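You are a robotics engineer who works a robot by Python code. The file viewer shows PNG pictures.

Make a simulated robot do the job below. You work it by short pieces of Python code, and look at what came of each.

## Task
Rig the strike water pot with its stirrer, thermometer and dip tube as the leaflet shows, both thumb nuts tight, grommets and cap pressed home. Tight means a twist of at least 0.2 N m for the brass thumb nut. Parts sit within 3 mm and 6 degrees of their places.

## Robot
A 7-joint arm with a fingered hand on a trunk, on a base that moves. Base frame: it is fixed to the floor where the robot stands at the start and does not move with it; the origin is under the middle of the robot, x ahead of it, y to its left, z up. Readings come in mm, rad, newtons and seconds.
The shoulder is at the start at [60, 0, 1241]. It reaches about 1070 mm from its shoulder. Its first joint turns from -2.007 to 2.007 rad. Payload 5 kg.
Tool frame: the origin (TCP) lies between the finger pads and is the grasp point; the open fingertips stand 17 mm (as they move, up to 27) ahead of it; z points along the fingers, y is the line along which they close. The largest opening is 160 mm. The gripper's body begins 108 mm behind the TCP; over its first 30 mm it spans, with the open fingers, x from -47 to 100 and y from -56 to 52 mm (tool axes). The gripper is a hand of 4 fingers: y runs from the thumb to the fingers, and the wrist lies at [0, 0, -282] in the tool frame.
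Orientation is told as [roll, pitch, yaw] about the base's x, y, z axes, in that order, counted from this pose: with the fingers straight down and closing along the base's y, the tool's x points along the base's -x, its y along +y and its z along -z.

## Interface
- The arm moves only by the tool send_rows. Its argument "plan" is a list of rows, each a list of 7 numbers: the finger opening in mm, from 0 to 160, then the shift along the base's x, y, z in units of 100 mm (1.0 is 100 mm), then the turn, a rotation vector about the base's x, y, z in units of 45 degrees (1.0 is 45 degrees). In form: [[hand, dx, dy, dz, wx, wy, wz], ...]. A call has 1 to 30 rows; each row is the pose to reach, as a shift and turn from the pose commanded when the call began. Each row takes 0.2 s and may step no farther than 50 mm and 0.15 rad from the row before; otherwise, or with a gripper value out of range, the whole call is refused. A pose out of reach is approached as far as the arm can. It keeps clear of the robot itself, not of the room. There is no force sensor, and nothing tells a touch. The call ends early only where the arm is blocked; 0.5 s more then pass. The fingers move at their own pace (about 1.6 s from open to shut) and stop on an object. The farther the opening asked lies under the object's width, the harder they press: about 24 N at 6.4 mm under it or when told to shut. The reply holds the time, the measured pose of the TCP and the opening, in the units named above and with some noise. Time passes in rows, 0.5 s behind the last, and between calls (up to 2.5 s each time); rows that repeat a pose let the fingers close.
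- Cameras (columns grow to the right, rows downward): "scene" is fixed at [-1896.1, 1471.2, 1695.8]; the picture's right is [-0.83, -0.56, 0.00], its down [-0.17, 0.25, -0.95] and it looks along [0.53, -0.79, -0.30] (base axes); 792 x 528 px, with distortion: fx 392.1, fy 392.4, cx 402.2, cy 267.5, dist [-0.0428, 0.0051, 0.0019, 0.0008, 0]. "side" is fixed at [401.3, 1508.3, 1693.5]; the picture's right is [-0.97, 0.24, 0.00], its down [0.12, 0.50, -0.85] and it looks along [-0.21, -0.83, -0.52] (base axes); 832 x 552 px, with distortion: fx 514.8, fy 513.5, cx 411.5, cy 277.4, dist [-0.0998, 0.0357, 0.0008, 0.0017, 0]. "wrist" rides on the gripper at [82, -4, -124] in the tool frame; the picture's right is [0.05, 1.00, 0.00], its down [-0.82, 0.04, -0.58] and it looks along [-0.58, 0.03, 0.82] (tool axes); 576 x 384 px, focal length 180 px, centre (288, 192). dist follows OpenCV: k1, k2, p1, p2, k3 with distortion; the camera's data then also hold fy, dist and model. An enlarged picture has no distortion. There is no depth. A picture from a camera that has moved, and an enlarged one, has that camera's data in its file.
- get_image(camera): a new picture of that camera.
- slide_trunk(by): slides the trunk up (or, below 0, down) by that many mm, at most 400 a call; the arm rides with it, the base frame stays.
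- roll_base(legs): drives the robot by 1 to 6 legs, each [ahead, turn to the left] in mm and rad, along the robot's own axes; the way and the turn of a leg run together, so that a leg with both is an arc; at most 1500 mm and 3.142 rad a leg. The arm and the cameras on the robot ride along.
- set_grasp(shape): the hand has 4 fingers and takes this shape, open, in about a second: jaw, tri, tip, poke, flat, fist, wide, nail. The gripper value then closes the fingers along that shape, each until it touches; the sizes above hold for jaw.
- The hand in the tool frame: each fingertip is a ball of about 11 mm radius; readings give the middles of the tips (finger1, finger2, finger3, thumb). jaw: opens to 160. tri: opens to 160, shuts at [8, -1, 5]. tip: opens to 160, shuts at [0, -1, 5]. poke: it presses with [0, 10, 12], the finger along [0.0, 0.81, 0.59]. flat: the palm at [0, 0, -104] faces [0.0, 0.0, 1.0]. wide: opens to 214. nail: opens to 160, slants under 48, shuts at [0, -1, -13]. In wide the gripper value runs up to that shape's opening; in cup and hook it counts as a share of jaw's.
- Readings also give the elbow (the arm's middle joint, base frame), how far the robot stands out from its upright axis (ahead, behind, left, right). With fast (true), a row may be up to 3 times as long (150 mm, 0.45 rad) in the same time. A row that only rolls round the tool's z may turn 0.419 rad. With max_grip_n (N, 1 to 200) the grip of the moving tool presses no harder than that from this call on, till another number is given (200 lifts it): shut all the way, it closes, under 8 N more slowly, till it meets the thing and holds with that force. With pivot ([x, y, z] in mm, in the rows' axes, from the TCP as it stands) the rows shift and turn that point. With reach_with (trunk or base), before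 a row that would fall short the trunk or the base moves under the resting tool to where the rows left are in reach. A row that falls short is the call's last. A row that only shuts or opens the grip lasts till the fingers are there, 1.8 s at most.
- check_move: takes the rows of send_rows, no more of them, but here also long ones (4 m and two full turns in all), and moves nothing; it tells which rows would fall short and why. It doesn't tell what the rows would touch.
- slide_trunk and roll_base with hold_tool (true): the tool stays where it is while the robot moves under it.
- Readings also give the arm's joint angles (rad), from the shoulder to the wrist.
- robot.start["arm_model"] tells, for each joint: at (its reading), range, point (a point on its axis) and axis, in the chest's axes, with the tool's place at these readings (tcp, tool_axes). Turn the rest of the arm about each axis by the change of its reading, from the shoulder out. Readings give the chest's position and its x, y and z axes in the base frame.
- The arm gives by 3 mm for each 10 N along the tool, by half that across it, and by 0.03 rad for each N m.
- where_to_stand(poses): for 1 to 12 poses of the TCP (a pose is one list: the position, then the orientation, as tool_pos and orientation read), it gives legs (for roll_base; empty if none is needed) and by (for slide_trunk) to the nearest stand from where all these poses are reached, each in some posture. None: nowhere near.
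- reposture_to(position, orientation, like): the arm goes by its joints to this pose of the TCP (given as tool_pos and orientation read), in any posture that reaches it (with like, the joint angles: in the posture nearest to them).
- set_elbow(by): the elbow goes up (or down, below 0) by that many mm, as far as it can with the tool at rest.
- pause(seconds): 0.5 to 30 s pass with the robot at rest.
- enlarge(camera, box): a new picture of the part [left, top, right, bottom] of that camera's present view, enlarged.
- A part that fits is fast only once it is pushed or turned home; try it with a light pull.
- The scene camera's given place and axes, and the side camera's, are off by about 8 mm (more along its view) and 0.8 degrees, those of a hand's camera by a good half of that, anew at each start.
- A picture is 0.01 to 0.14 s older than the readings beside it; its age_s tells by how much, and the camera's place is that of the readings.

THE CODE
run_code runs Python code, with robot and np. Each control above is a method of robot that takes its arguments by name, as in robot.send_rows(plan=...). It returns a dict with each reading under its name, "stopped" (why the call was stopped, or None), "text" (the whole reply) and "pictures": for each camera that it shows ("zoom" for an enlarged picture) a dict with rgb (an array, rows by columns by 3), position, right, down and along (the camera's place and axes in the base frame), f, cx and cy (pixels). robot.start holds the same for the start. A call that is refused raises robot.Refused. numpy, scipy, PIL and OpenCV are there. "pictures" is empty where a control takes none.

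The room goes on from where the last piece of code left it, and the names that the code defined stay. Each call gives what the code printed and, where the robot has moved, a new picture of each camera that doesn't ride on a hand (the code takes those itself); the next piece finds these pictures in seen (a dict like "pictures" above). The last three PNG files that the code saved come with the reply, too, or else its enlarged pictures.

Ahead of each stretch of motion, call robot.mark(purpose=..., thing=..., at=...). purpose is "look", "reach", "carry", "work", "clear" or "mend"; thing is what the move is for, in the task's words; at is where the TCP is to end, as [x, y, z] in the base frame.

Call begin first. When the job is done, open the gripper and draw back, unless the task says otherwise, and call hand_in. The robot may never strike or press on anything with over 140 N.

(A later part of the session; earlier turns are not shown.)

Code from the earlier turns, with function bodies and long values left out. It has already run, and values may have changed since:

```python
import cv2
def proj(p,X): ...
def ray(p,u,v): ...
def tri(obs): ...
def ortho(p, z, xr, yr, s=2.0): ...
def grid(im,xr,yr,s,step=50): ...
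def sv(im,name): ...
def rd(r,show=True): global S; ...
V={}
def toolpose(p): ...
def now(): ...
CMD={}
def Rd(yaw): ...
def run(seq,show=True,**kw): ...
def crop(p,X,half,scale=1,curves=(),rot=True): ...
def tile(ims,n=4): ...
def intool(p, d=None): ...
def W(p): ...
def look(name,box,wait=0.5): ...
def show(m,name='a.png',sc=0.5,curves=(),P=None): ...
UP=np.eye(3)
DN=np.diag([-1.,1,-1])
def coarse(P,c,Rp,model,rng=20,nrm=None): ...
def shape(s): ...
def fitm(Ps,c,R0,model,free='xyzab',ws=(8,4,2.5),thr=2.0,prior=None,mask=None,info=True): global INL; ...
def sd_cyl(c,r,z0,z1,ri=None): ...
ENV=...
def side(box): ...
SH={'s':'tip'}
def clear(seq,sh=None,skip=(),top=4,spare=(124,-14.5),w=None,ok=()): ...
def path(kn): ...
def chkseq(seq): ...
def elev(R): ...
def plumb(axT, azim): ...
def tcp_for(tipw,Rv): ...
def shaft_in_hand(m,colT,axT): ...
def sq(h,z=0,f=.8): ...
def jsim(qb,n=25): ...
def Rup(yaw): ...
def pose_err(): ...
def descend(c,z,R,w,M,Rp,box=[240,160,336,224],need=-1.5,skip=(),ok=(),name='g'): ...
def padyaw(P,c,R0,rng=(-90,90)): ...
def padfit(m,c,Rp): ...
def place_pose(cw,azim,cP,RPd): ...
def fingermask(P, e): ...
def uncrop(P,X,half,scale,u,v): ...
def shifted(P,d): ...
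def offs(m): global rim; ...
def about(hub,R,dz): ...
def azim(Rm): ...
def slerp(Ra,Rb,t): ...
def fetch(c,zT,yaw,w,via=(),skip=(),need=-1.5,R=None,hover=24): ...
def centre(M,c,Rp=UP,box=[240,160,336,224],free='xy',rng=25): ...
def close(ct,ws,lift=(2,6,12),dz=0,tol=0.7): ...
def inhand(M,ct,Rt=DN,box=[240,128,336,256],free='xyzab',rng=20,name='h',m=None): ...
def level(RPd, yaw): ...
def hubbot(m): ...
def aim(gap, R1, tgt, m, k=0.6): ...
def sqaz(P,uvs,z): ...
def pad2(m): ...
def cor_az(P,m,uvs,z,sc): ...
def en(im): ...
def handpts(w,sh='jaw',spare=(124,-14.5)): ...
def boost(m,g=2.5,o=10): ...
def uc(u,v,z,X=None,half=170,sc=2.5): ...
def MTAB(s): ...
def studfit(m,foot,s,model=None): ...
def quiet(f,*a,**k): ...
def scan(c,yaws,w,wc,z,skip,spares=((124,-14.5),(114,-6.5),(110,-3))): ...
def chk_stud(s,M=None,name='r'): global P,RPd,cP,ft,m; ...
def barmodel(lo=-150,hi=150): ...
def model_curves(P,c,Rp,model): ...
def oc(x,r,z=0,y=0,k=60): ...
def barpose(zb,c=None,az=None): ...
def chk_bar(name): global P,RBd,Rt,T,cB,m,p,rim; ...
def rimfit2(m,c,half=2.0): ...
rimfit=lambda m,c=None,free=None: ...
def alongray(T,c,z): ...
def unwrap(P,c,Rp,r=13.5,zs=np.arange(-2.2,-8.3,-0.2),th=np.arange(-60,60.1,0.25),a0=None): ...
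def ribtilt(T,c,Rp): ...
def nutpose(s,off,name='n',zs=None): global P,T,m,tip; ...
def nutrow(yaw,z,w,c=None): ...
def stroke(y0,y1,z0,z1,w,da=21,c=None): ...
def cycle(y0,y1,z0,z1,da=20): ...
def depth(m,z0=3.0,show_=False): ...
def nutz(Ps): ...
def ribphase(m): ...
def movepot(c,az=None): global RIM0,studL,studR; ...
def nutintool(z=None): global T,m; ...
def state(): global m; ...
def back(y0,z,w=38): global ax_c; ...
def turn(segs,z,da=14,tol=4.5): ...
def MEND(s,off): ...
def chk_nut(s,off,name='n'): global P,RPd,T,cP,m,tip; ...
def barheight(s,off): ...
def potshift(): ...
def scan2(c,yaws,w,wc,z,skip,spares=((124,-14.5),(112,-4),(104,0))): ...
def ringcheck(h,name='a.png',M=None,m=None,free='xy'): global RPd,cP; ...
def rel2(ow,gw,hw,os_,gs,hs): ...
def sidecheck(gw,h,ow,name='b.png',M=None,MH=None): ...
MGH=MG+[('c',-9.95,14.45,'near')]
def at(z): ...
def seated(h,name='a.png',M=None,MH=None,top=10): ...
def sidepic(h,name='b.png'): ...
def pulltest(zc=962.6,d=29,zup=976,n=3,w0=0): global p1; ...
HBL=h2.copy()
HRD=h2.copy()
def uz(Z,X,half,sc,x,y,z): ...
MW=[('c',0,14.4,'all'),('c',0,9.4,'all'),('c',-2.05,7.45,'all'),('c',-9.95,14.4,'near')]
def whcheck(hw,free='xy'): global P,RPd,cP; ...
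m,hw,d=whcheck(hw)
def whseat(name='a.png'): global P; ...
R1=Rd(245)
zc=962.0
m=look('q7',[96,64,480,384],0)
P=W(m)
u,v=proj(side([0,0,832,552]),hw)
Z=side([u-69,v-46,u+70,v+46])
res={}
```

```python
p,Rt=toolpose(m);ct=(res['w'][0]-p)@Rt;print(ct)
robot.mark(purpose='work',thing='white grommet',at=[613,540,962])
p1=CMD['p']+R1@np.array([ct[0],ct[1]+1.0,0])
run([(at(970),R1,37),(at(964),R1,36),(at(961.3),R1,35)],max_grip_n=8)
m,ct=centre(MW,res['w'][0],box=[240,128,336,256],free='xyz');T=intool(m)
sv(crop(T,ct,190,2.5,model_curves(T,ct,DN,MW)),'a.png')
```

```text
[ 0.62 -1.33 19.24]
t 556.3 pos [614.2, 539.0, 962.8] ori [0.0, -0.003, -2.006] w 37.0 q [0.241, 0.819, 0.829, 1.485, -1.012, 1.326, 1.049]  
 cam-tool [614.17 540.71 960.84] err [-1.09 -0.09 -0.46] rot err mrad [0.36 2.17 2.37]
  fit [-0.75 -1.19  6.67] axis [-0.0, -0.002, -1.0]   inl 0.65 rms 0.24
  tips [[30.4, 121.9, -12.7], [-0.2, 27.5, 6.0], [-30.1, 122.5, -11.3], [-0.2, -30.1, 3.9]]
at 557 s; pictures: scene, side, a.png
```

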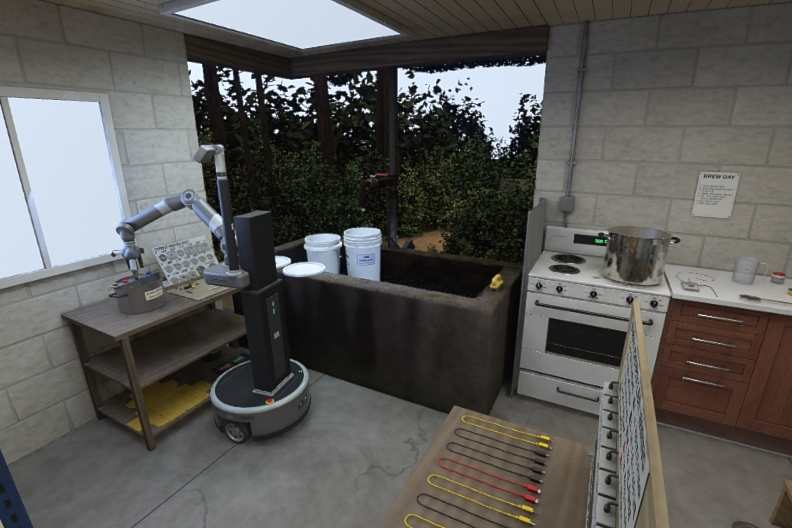

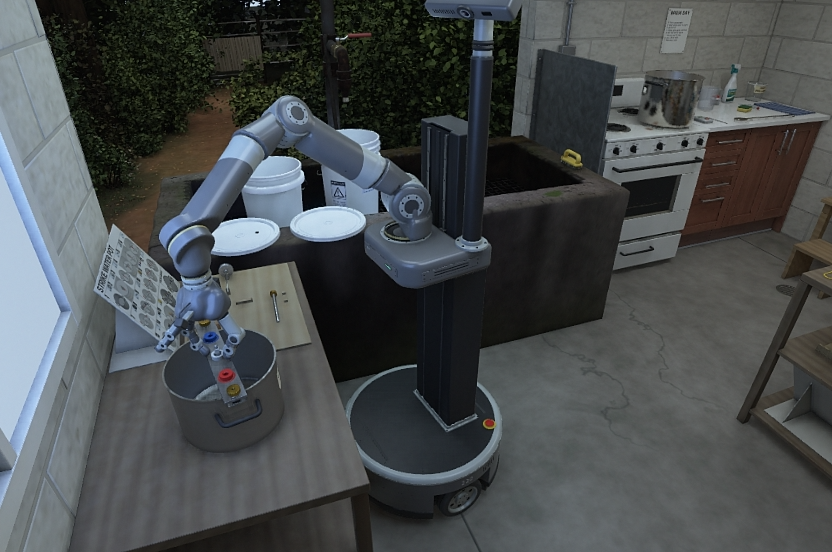

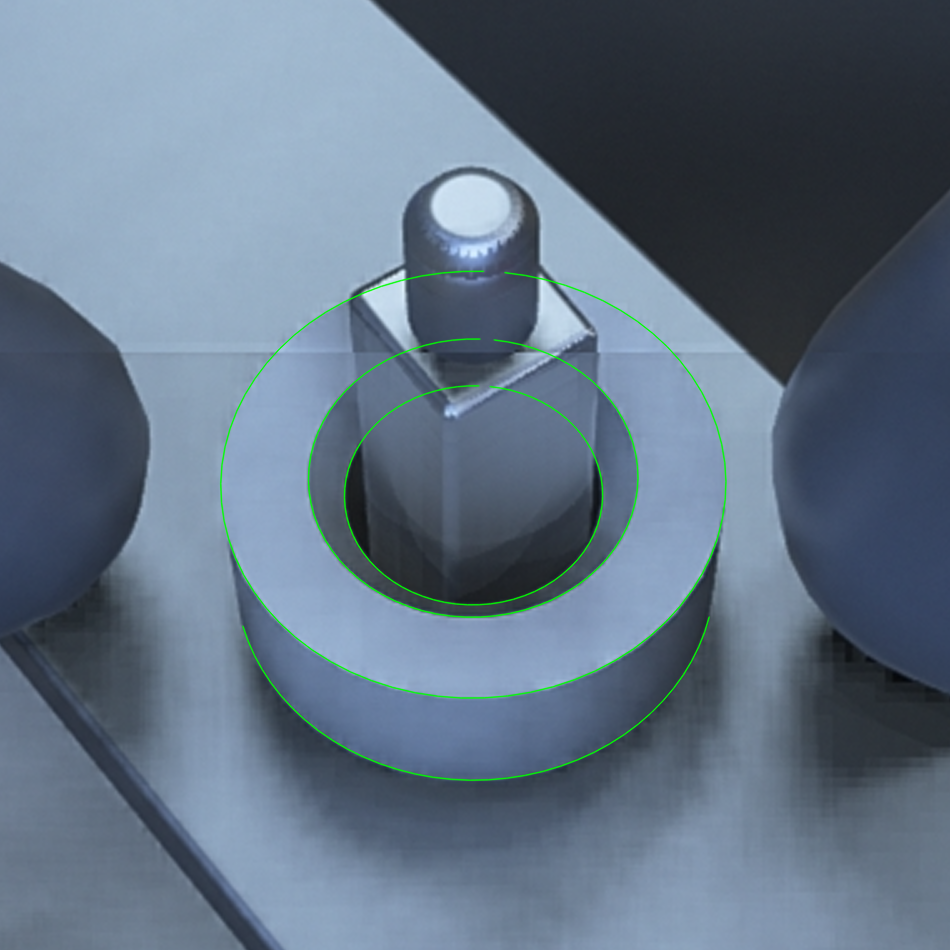

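```python
p1=CMD['p']+R1@np.array([-0.5,-0.2,0])
run([(at(960.6),R1,32),(at(960.6),R1,20)],max_grip_n=5,show=False);print(S['width'],S['fingertips'],now()[0]-CMD['p'])
run([(at(963),R1,20),(at(967),R1,20),(at(971),R1,20),(at(974),R1,20)])
m,cP,RPd=inhand(MW,ct);T=intool(m);print(S['fingertips'],toolpose(m)[0]+toolpose(m)[1]@cP)
sv(crop(T,cP,190,2.5,model_curves(T,cP,RPd,MW)),'a.png')
u,v=proj(side([0,0,832,552]),hw);Z=side([u-69,v-46,u+70,v+46]);sv(crop(boost(Z,1.3),hw+[0,0,10],70,6,rot=False),'b.png')
```

```text
22.7 [[31.0, 124.0, -14.3], [0.5, 21.9, 7.2], [-30.5, 123.7, -13.9], [-0.1, -25.1, 4.3]] [-1.58  0.67  1.29]
t 559.9 pos [613.2, 540.1, 973.5] ori [-0.003, -0.001, -2.004] w 20.0 q [0.251, 0.808, 0.848, 1.482, -1.019, 1.351, 1.044]  
 cam-tool [613.59 540.02 972.25] err [-1.27 -0.41 -1.75] rot err mrad [0.22 2.18 1.41]
  fit [ 0.11 -0.72  7.57] axis [0.003, -0.025, -1.0]   inl 0.22 rms 0.35
[[30.2, 123.0, -13.2], [-0.1, 20.1, 6.4], [-30.5, 123.7, -13.9], [-0.1, -22.0, 3.4]] [612.98 540.43 964.68]
at 560 s; pictures: scene, side, a.png, b.png
```

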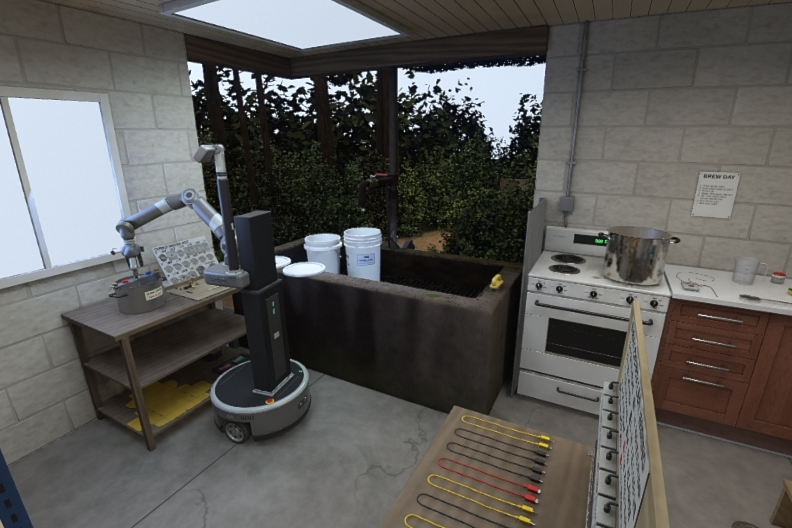

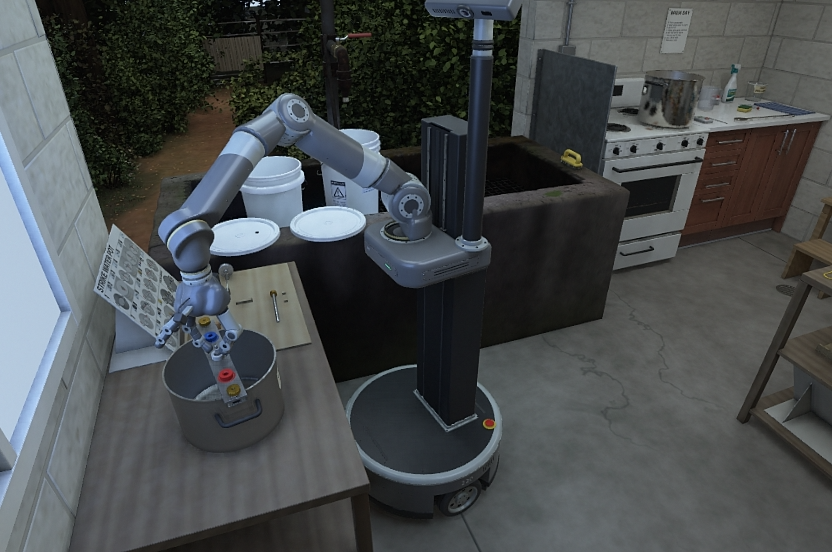

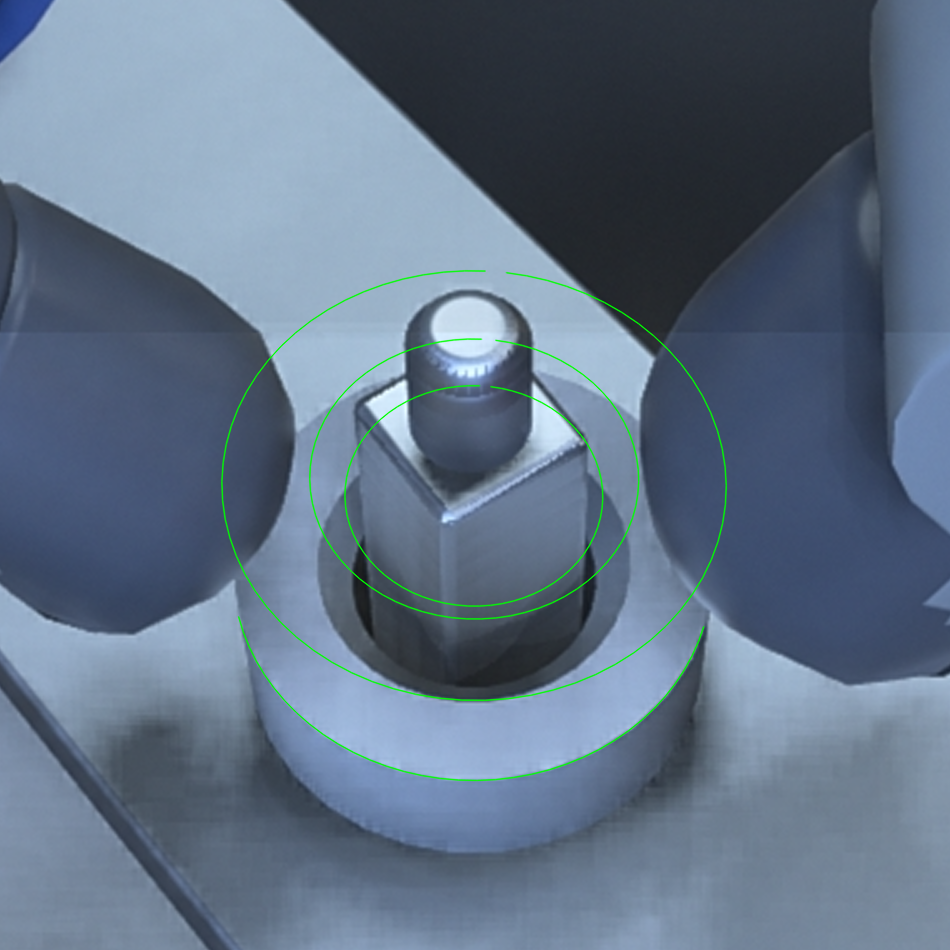

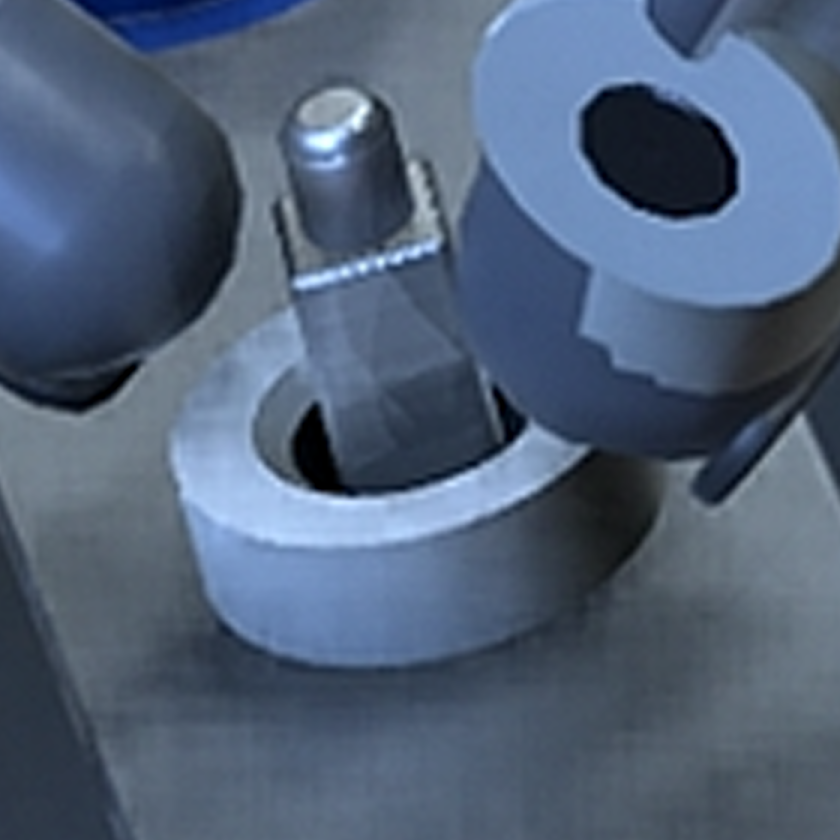

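```python
ENV['gwhS']=sd_cyl(hw,14.4,945,955.5);ENV['shaft']=sd_cyl(hw,6.8,770,980.5)
robot.mark(purpose='work',thing='white grommet',at=[613,540,944])
p1=CMD['p']+R1@np.array([0,0.5,0])
print(quiet(clear,[(at(z_),R1,w_) for z_ in(985,) for w_ in(160,120,80,50)],sh='tip')[1]);print(quiet(clear,[(at(z_),R1,40) for z_ in(985,970,955,944)],sh='nail',top=6)[1])
run([(at(980),R1,36),(at(985),R1,50)],show=False);shape('nail');SH['s']='nail'
run([(at(985),R1,60),(at(980),R1,42),(at(972),R1,40),(at(963),R1,40),(at(955),R1,40),(at(949),R1,40)],max_grip_n=5);print(S['fingertips'])
m,ct=centre(MW,hw+[0,0,10],box=[192,128,384,256],free='xyz');T=intool(m)
sv(crop(T,ct,280,1.8,model_curves(T,ct,DN,MW)),'a.png')
u,v=proj(side([0,0,832,552]),hw);Z=side([u-69,v-46,u+70,v+46]);sv(crop(boost(Z,1.3),hw+[0,0,10],110,4,rot=False),'b.png')
```

```text
clear: th-shaft 16.4@3, f2-shaft 20.0@3, th-gwhS 20.9@3, f2-gwhS 22.2@3
clear: f2-bar 0.6@3, th-bar 0.8@3, th-gwhS 4.5@3, f2-gwhS 6.9@3, th-shaft 11.9@2, f2-shaft 14.5@2
t 561.7 pos [615.4, 539.5, 983.6] ori [-0.001, -0.003, -2.004] w 159.5 q [0.25, 0.796, 0.85, 1.468, -1.014, 1.374, 1.023]  
[[29.8, 125.0, -14.7], [0.2, 88.7, 7.4], [-29.6, 124.9, -15.1], [-0.1, -88.3, 5.7]]
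t 565.2 pos [615.8, 539.0, 948.3] ori [-0.003, -0.003, -2.004] w 39.4 q [0.237, 0.836, 0.822, 1.494, -1.019, 1.3, 1.07]  
 cam-tool [613.92 540.19 947.7 ] err [-1.4  -0.03 -1.3 ] rot err mrad [-1.03  0.74  0.69]
[[29.7, 122.3, -12.9], [0.0, 29.7, -11.3], [-30.2, 119.9, -10.0], [0.1, -34.9, -14.1]]
  fit [-0.59 -1.38 -6.94] axis [-0.001, -0.0, -1.0]   inl 0.58 rms 0.22
  tips [[29.7, 122.3, -12.9], [0.0, 29.7, -11.3], [-30.2, 119.9, -10.0], [0.1, -34.9, -14.1]]
at 565 s; pictures: scene, side, a.png, b.png
```

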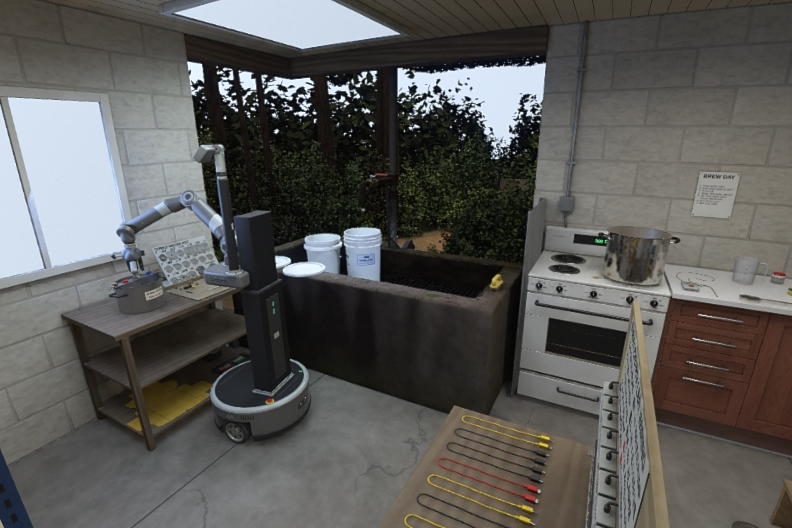

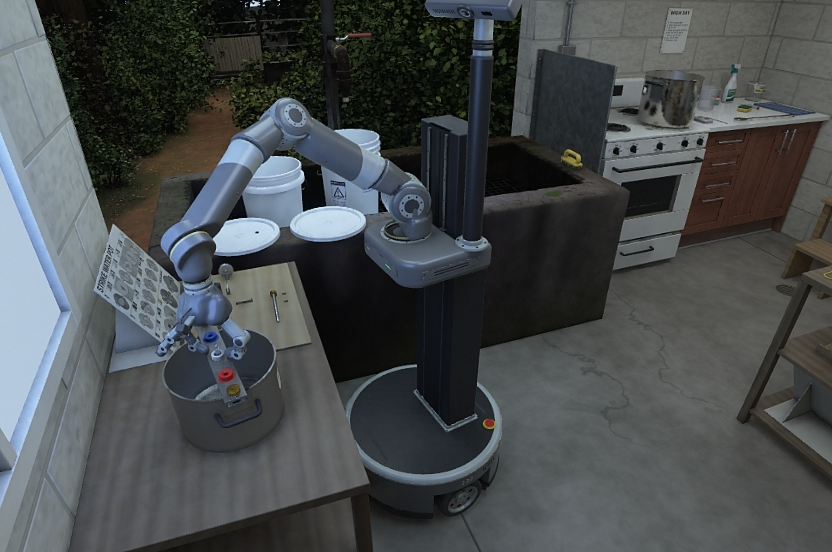

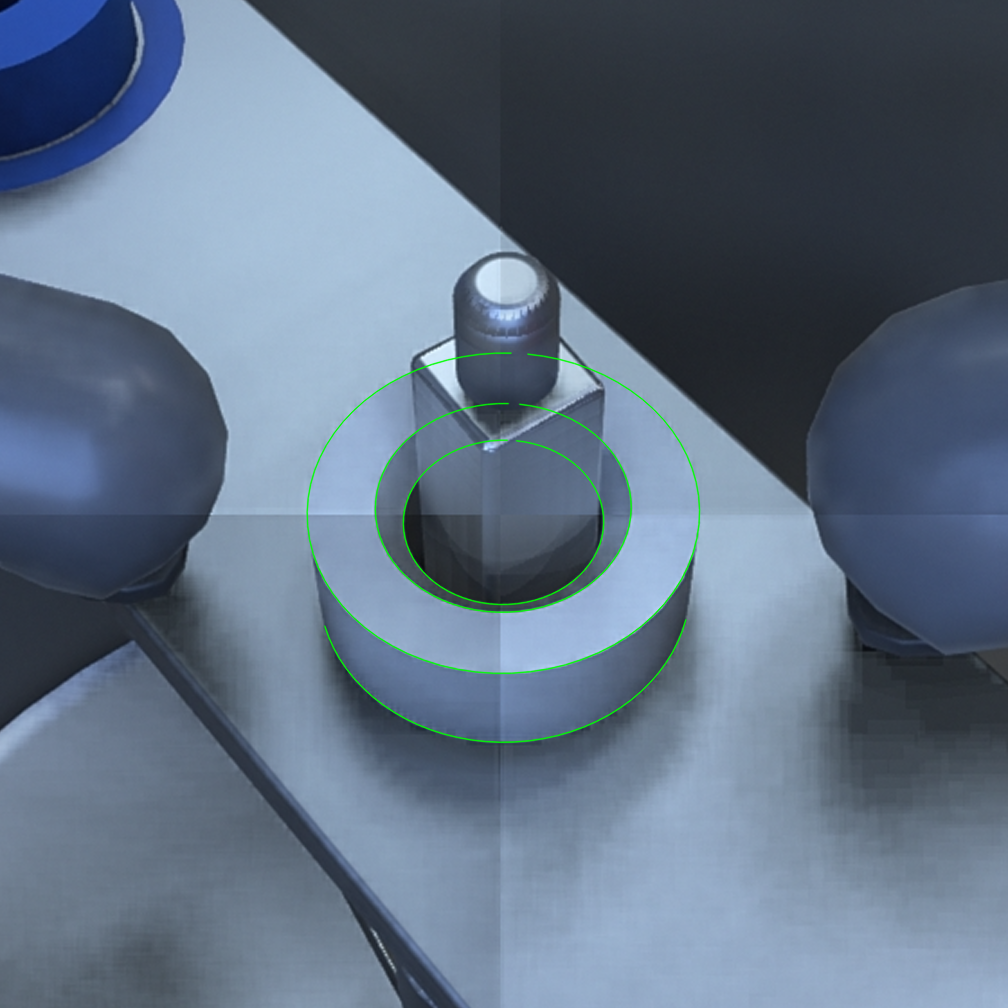

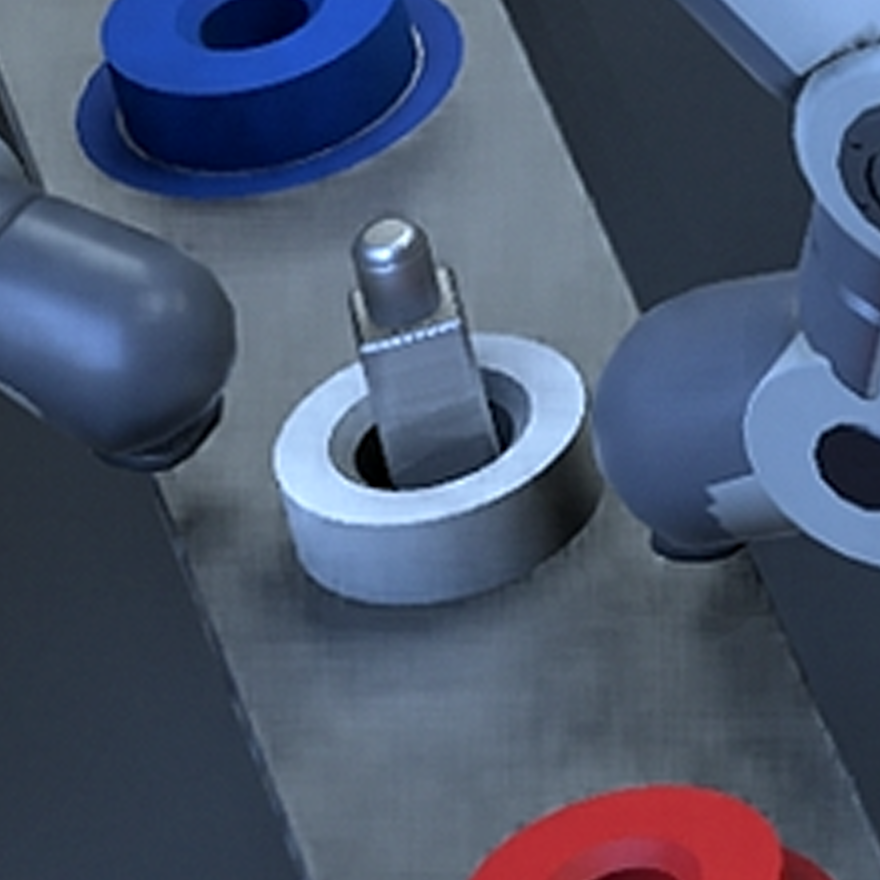

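```python
def onx(T,u,v,x):
    d=ray(T,u,v);o=T['position'];return o+d*(x-o[0])/d[0]
for nm,(u,v) in(('f mid',(187,555)),('f corner',(168,597)),('t mid',(847,590)),('t corner',(865,645))):
    uv=uncrop(T,ct,280,1.8,u,v);print(nm,[onx(T,*uv,x).round(1) for x in((0,1.5) if 'mid' in nm else (4,5.5))])
p,Rt=toolpose(m);gs,_=fitm(Z,coarse(Z,hw+[1,-1,10],UP,MW,8),UP,MW,free='xy',ws=(3,2))
def uzr(Z,X,half,sc,x,y):
    cu,cv=proj(Z,X);return int(cu-half)+(x+.5)/sc,int(cv-half)+(y+.5)/sc
Zs=dict(Z);Zs['position']=Z['position']+(p+Rt@ct)-gs;Pw=W(m)
for nm,a,b in(('f corner',(168,597),(172,468)),('t corner',(865,645),(655,555))):
    X,r_=tri([(Pw,*uncrop(T,ct,280,1.8,*a)),(Zs,*uzr(Z,hw+[0,0,10],110,4,*b))]);print(nm,((X-p)@Rt).round(1),np.round(r_,2))
sv(np.zeros((8,8,3),np.uint8),'a.png')
```

```text
f mid [array([ 0. , 22.9,  0.3]), array([ 1.5, 22.4, -1.9])]
f corner [array([ 4. , 23.8,  0.1]), array([ 5.5, 23.2, -2.2])]
t mid [array([  0. , -27.8,   2.3]), array([  1.5, -27.4,   0. ])]
t corner [array([  4. , -29.1,   3.8]), array([  5.5, -28.7,   1.3])]
  fit [614.59 538.99 955.4 ] axis [0.0, 0.0, 1.0]   inl 0.73 rms 0.21
f corner [ 6.6 22.8 -4. ] [0.07 0.07]
t corner [  7.1 -28.2  -1.3] [0.01 0.01]
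at 565 s; pictures: a.png
```

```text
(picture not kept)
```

```python
p1=CMD['p']+R1@np.array([-0.6,0.7,0]);z=CMD['p'][2]+2
run([(at(z),R1,34),(at(z),R1,14)],max_grip_n=5,show=False);print(S['width'],S['fingertips'],now()[0]-CMD['p'])
run([(at(z+3),R1,14),(at(z+7),R1,14),(at(z+11),R1,14),(at(z+13),R1,14)]);print(S['fingertips'])
m,cP,RPd=inhand(MW,ct+[0,0,2],rng=10);T=intool(m);print(toolpose(m)[0]+toolpose(m)[1]@cP)
sv(crop(T,cP,190,2.5,model_curves(T,cP,RPd,MW)),'a.png')
u,v=proj(side([0,0,832,552]),hw);Z=side([u-69,v-46,u+70,v+46]);sv(crop(boost(Z,1.3),hw+[0,0,10],90,5,rot=False),'b.png')
```

```text
15.6 [[30.1, 114.0, -6.0], [-0.5, 14.5, -13.1], [-30.0, 113.7, -7.0], [0.6, -23.2, -13.3]] [-1.02  0.42 -0.22]
t 568.4 pos [615.9, 538.2, 963.6] ori [-0.001, -0.003, -2.004] w 14.1 q [0.253, 0.824, 0.846, 1.485, -1.028, 1.333, 1.052]  
 cam-tool [615.74 539.62 962.35] err [ 0.04  0.24 -1.65] rot err mrad [-1.92  0.06  2.49]
[[29.6, 124.5, -15.4], [-0.3, 17.9, -12.3], [-30.0, 125.7, -14.8], [-0.5, -19.3, -13.9]]
  fit [ 2.57 -2.16 -7.07] axis [0.002, -0.003, -1.0]   inl 0.16 rms 0.39
[614.86 542.88 969.41]
at 568 s; pictures: scene, side, a.png, b.png
```

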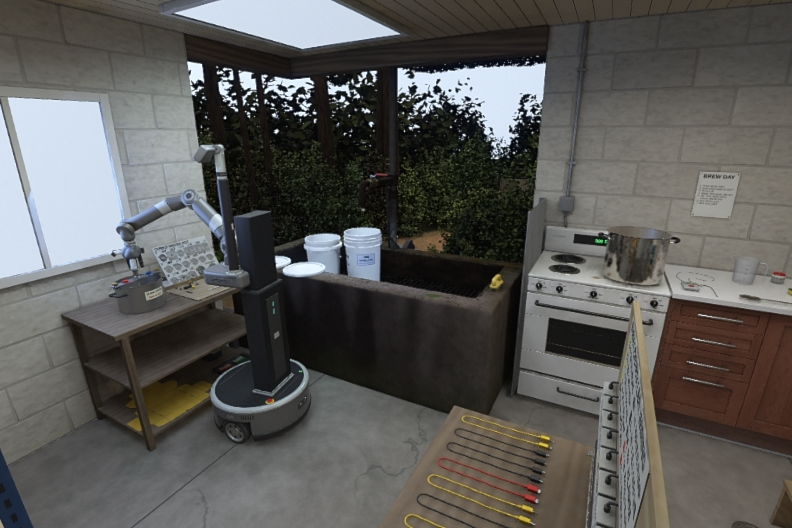

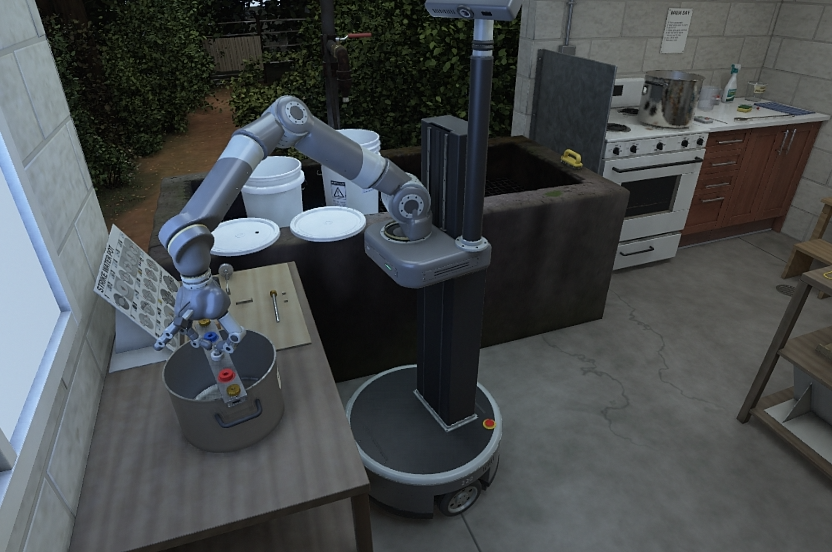

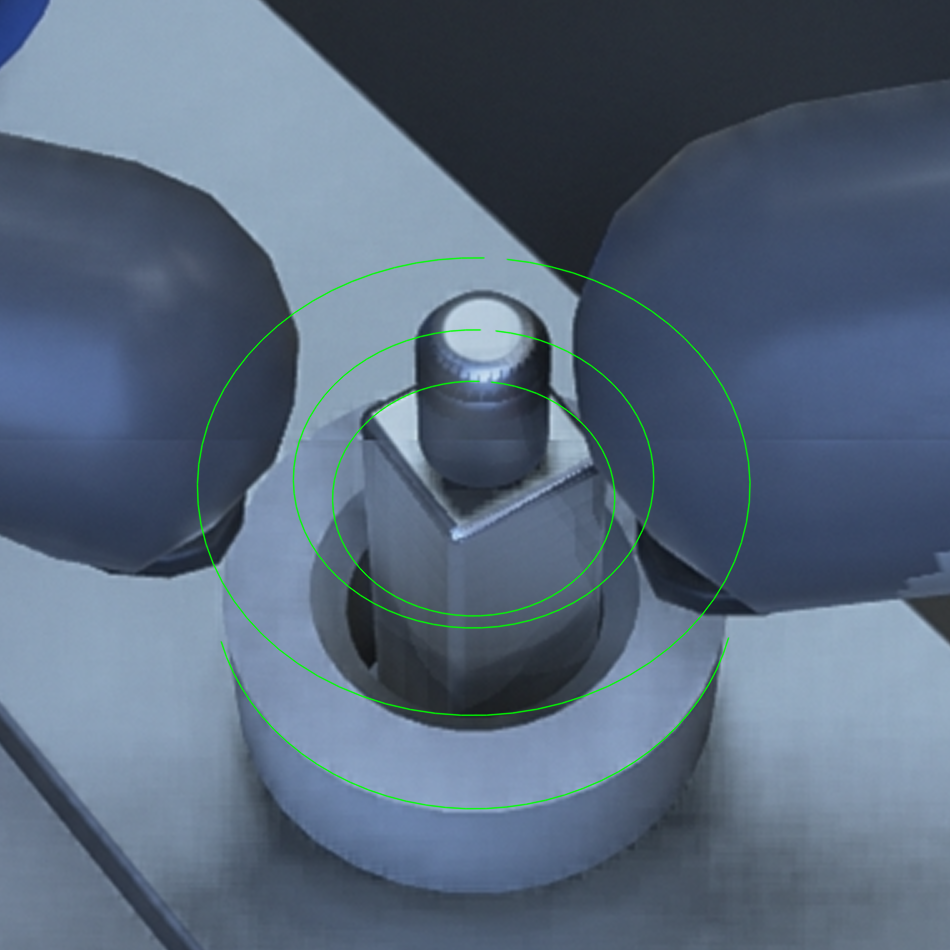

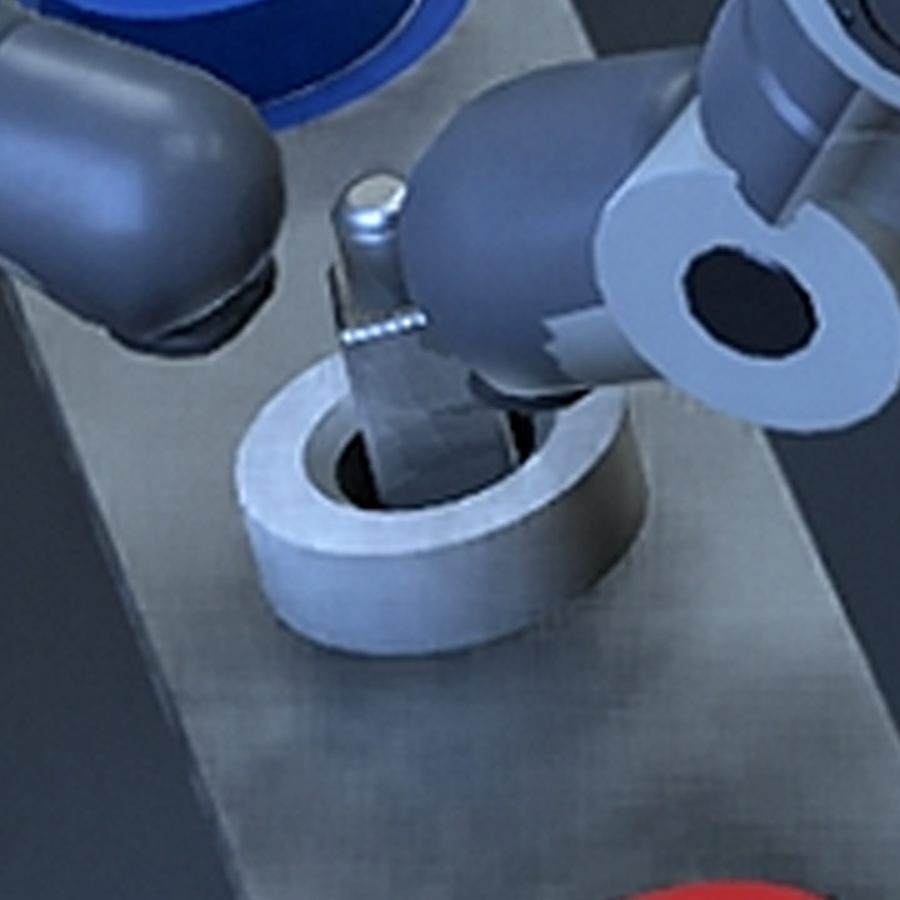

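```python
Z=side([170,250,310,343]);sv(np.asarray(boost(Z,1.5)['rgb']),'a.png')
ims=[]
for k in ['w7wide','n7wide','r7','m4']:
    P=W(V[k]);print(k,P['position'].round(0));ims.append(grid(ortho(P,785,(430,810),(-190,220),2),(430,810),(-190,220),2))
sv(tile(ims,2),'b.png')
for k in ['rail','leaflet','dip','therm','dial','well','wellc','crA','crB','thcA','wall']:
    f=ENV[k];print(k,{n:np.round(c.cell_contents,2).tolist() if c.cell_contents is not None else None for n,c in zip(f.__code__.co_freevars,f.__closure__ or [])})
```

```text
w7wide [782. -85. 919.]
n7wide [504. -83. 935.]
r7 [785.  22. 934.]
m4 [ 588.    4. 1023.]
rail {'R': [[0.99, -0.1, 0.0], [0.1, 0.99, 0.0], [0.0, 0.0, 1.0]], 'c': [772.27, 92.49, 781.1], 'h': [3.7, 250.0, 12.5]}
leaflet {'R': [[0.84, -0.1, 0.53], [0.09, 0.99, 0.05], [-0.53, 0.0, 0.85]], 'c': [873.81, 72.5, 888.73], 'h': [3.0, 220.0, 140.0]}
dip {'a': [736.6, 70.5, 788.6], 'b': [756.0, -138.0, 788.6], 'r': 5.0}
therm {'a': [647.5, 7.0, 791.0], 'b': [661.8, -135.0, 791.0], 'r': 2.2}
dial {}
well {'a': [496.0, 185.0, 774.0], 'b': [506.0, 30.0, 779.0], 'r': 6}
wellc {'c': [507, 27], 'r': 13, 'ri': None, 'z0': 768.6, 'z1': 790}
crA {'R': [[0.99, -0.1, 0.0], [0.1, 0.99, 0.0], [0.0, 0.0, 1.0]], 'c': [729.3, 158.7, 778.6], 'h': [10.0, 2.7, 10.0]}
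crB {'R': [[0.99, -0.1, 0.0], [0.1, 0.99, 0.0], [0.0, 0.0, 1.0]], 'c': [717.2, 278.0, 778.6], 'h': [10.0, 2.7, 10.0]}
thcA {'R': [[0.99, -0.1, 0.0], [0.1, 0.99, 0.0], [0.0, 0.0, 1.0]], 'c': [655.5, -16.0, 779.6], 'h': [7.0, 2.7, 11.0]}
wall {'R': [[0.99, -0.1, 0.0], [0.1, 0.99, 0.0], [0.0, 0.0, 1.0]], 'c': [1020.08, 369.38, 1000.0], 'h': [30.0, 1500.0, 1000.0]}
at 568 s; pictures: a.png, b.png
```

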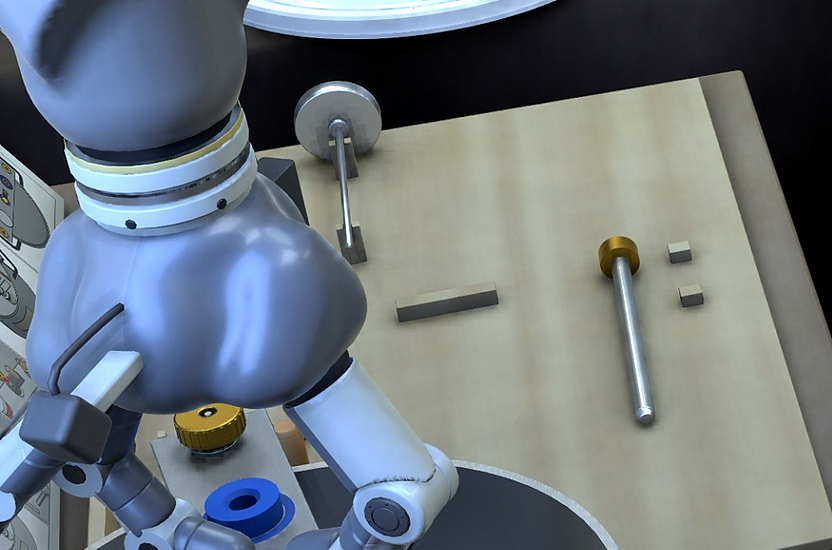

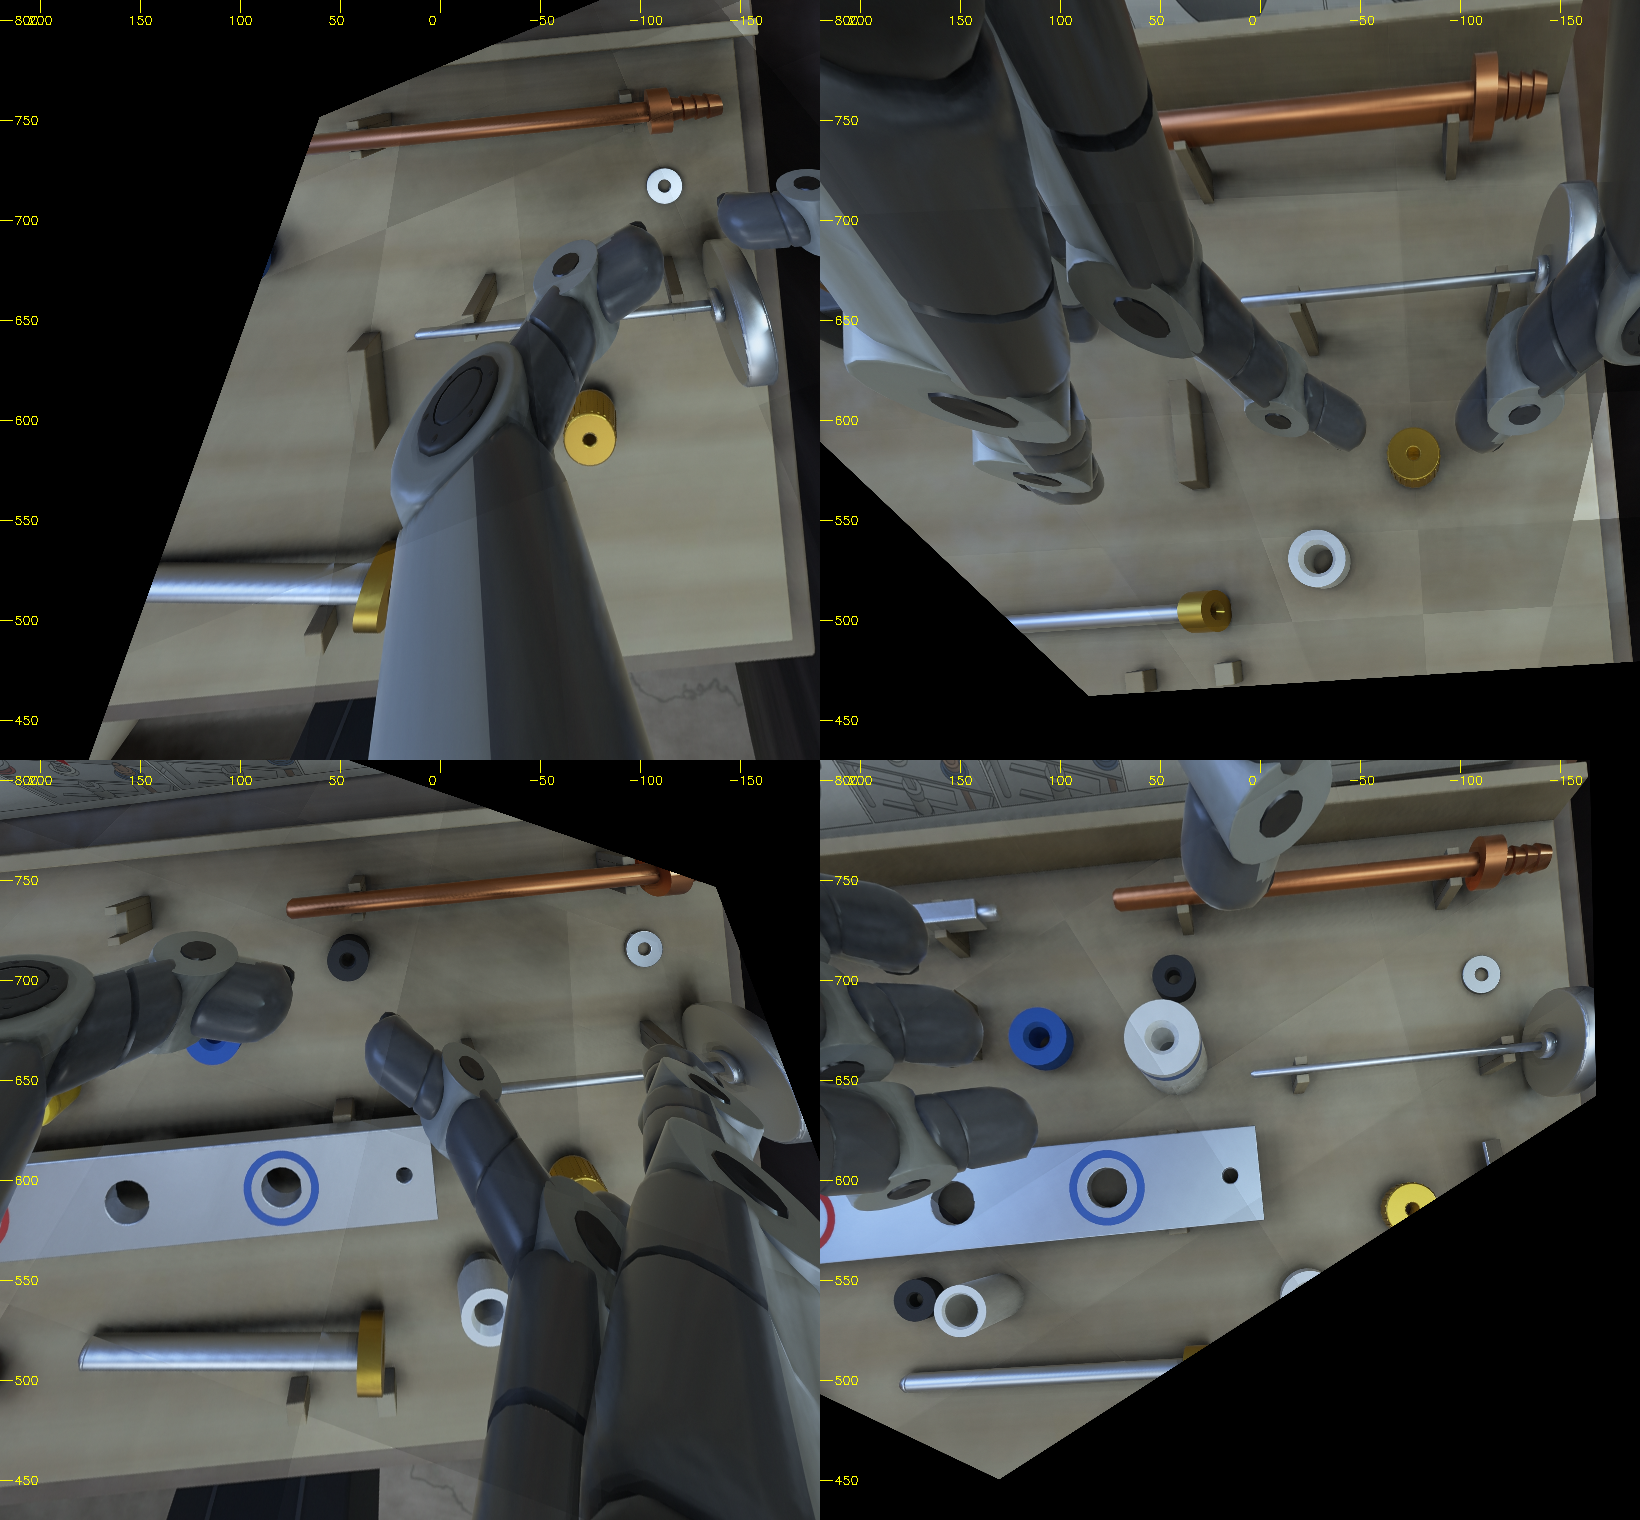

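```python
X=np.array([495,35,778.]);ims=[]
for k in ['n7wide','q5','r7','q7','m3']:
    P=W(V[k]);d=np.linalg.norm(X-P['position']);half=int(1080*45/d*1.0)
    ims.append(cv2.resize(crop(boost(P,1.5),X,half,4 if half<150 else 2),(600,600),interpolation=cv2.INTER_AREA));print(k,P['position'].round(0),half)
u,v=proj(side([0,0,832,552]),X);Zt=side([u-69,v-46,u+70,v+46]);ims.append(crop(boost(Zt,1.5),X,100,3,rot=False))
sv(tile(ims,3),'a.png')
```

```text
n7wide [504. -83. 935.] 247
q5 [622. -38. 929.] 230
r7 [785.  22. 934.] 147
q7 [ 643.  617. 1098.] 71
m3 [ 496.   72. 1265.] 99
at 568 s; pictures: a.png
```

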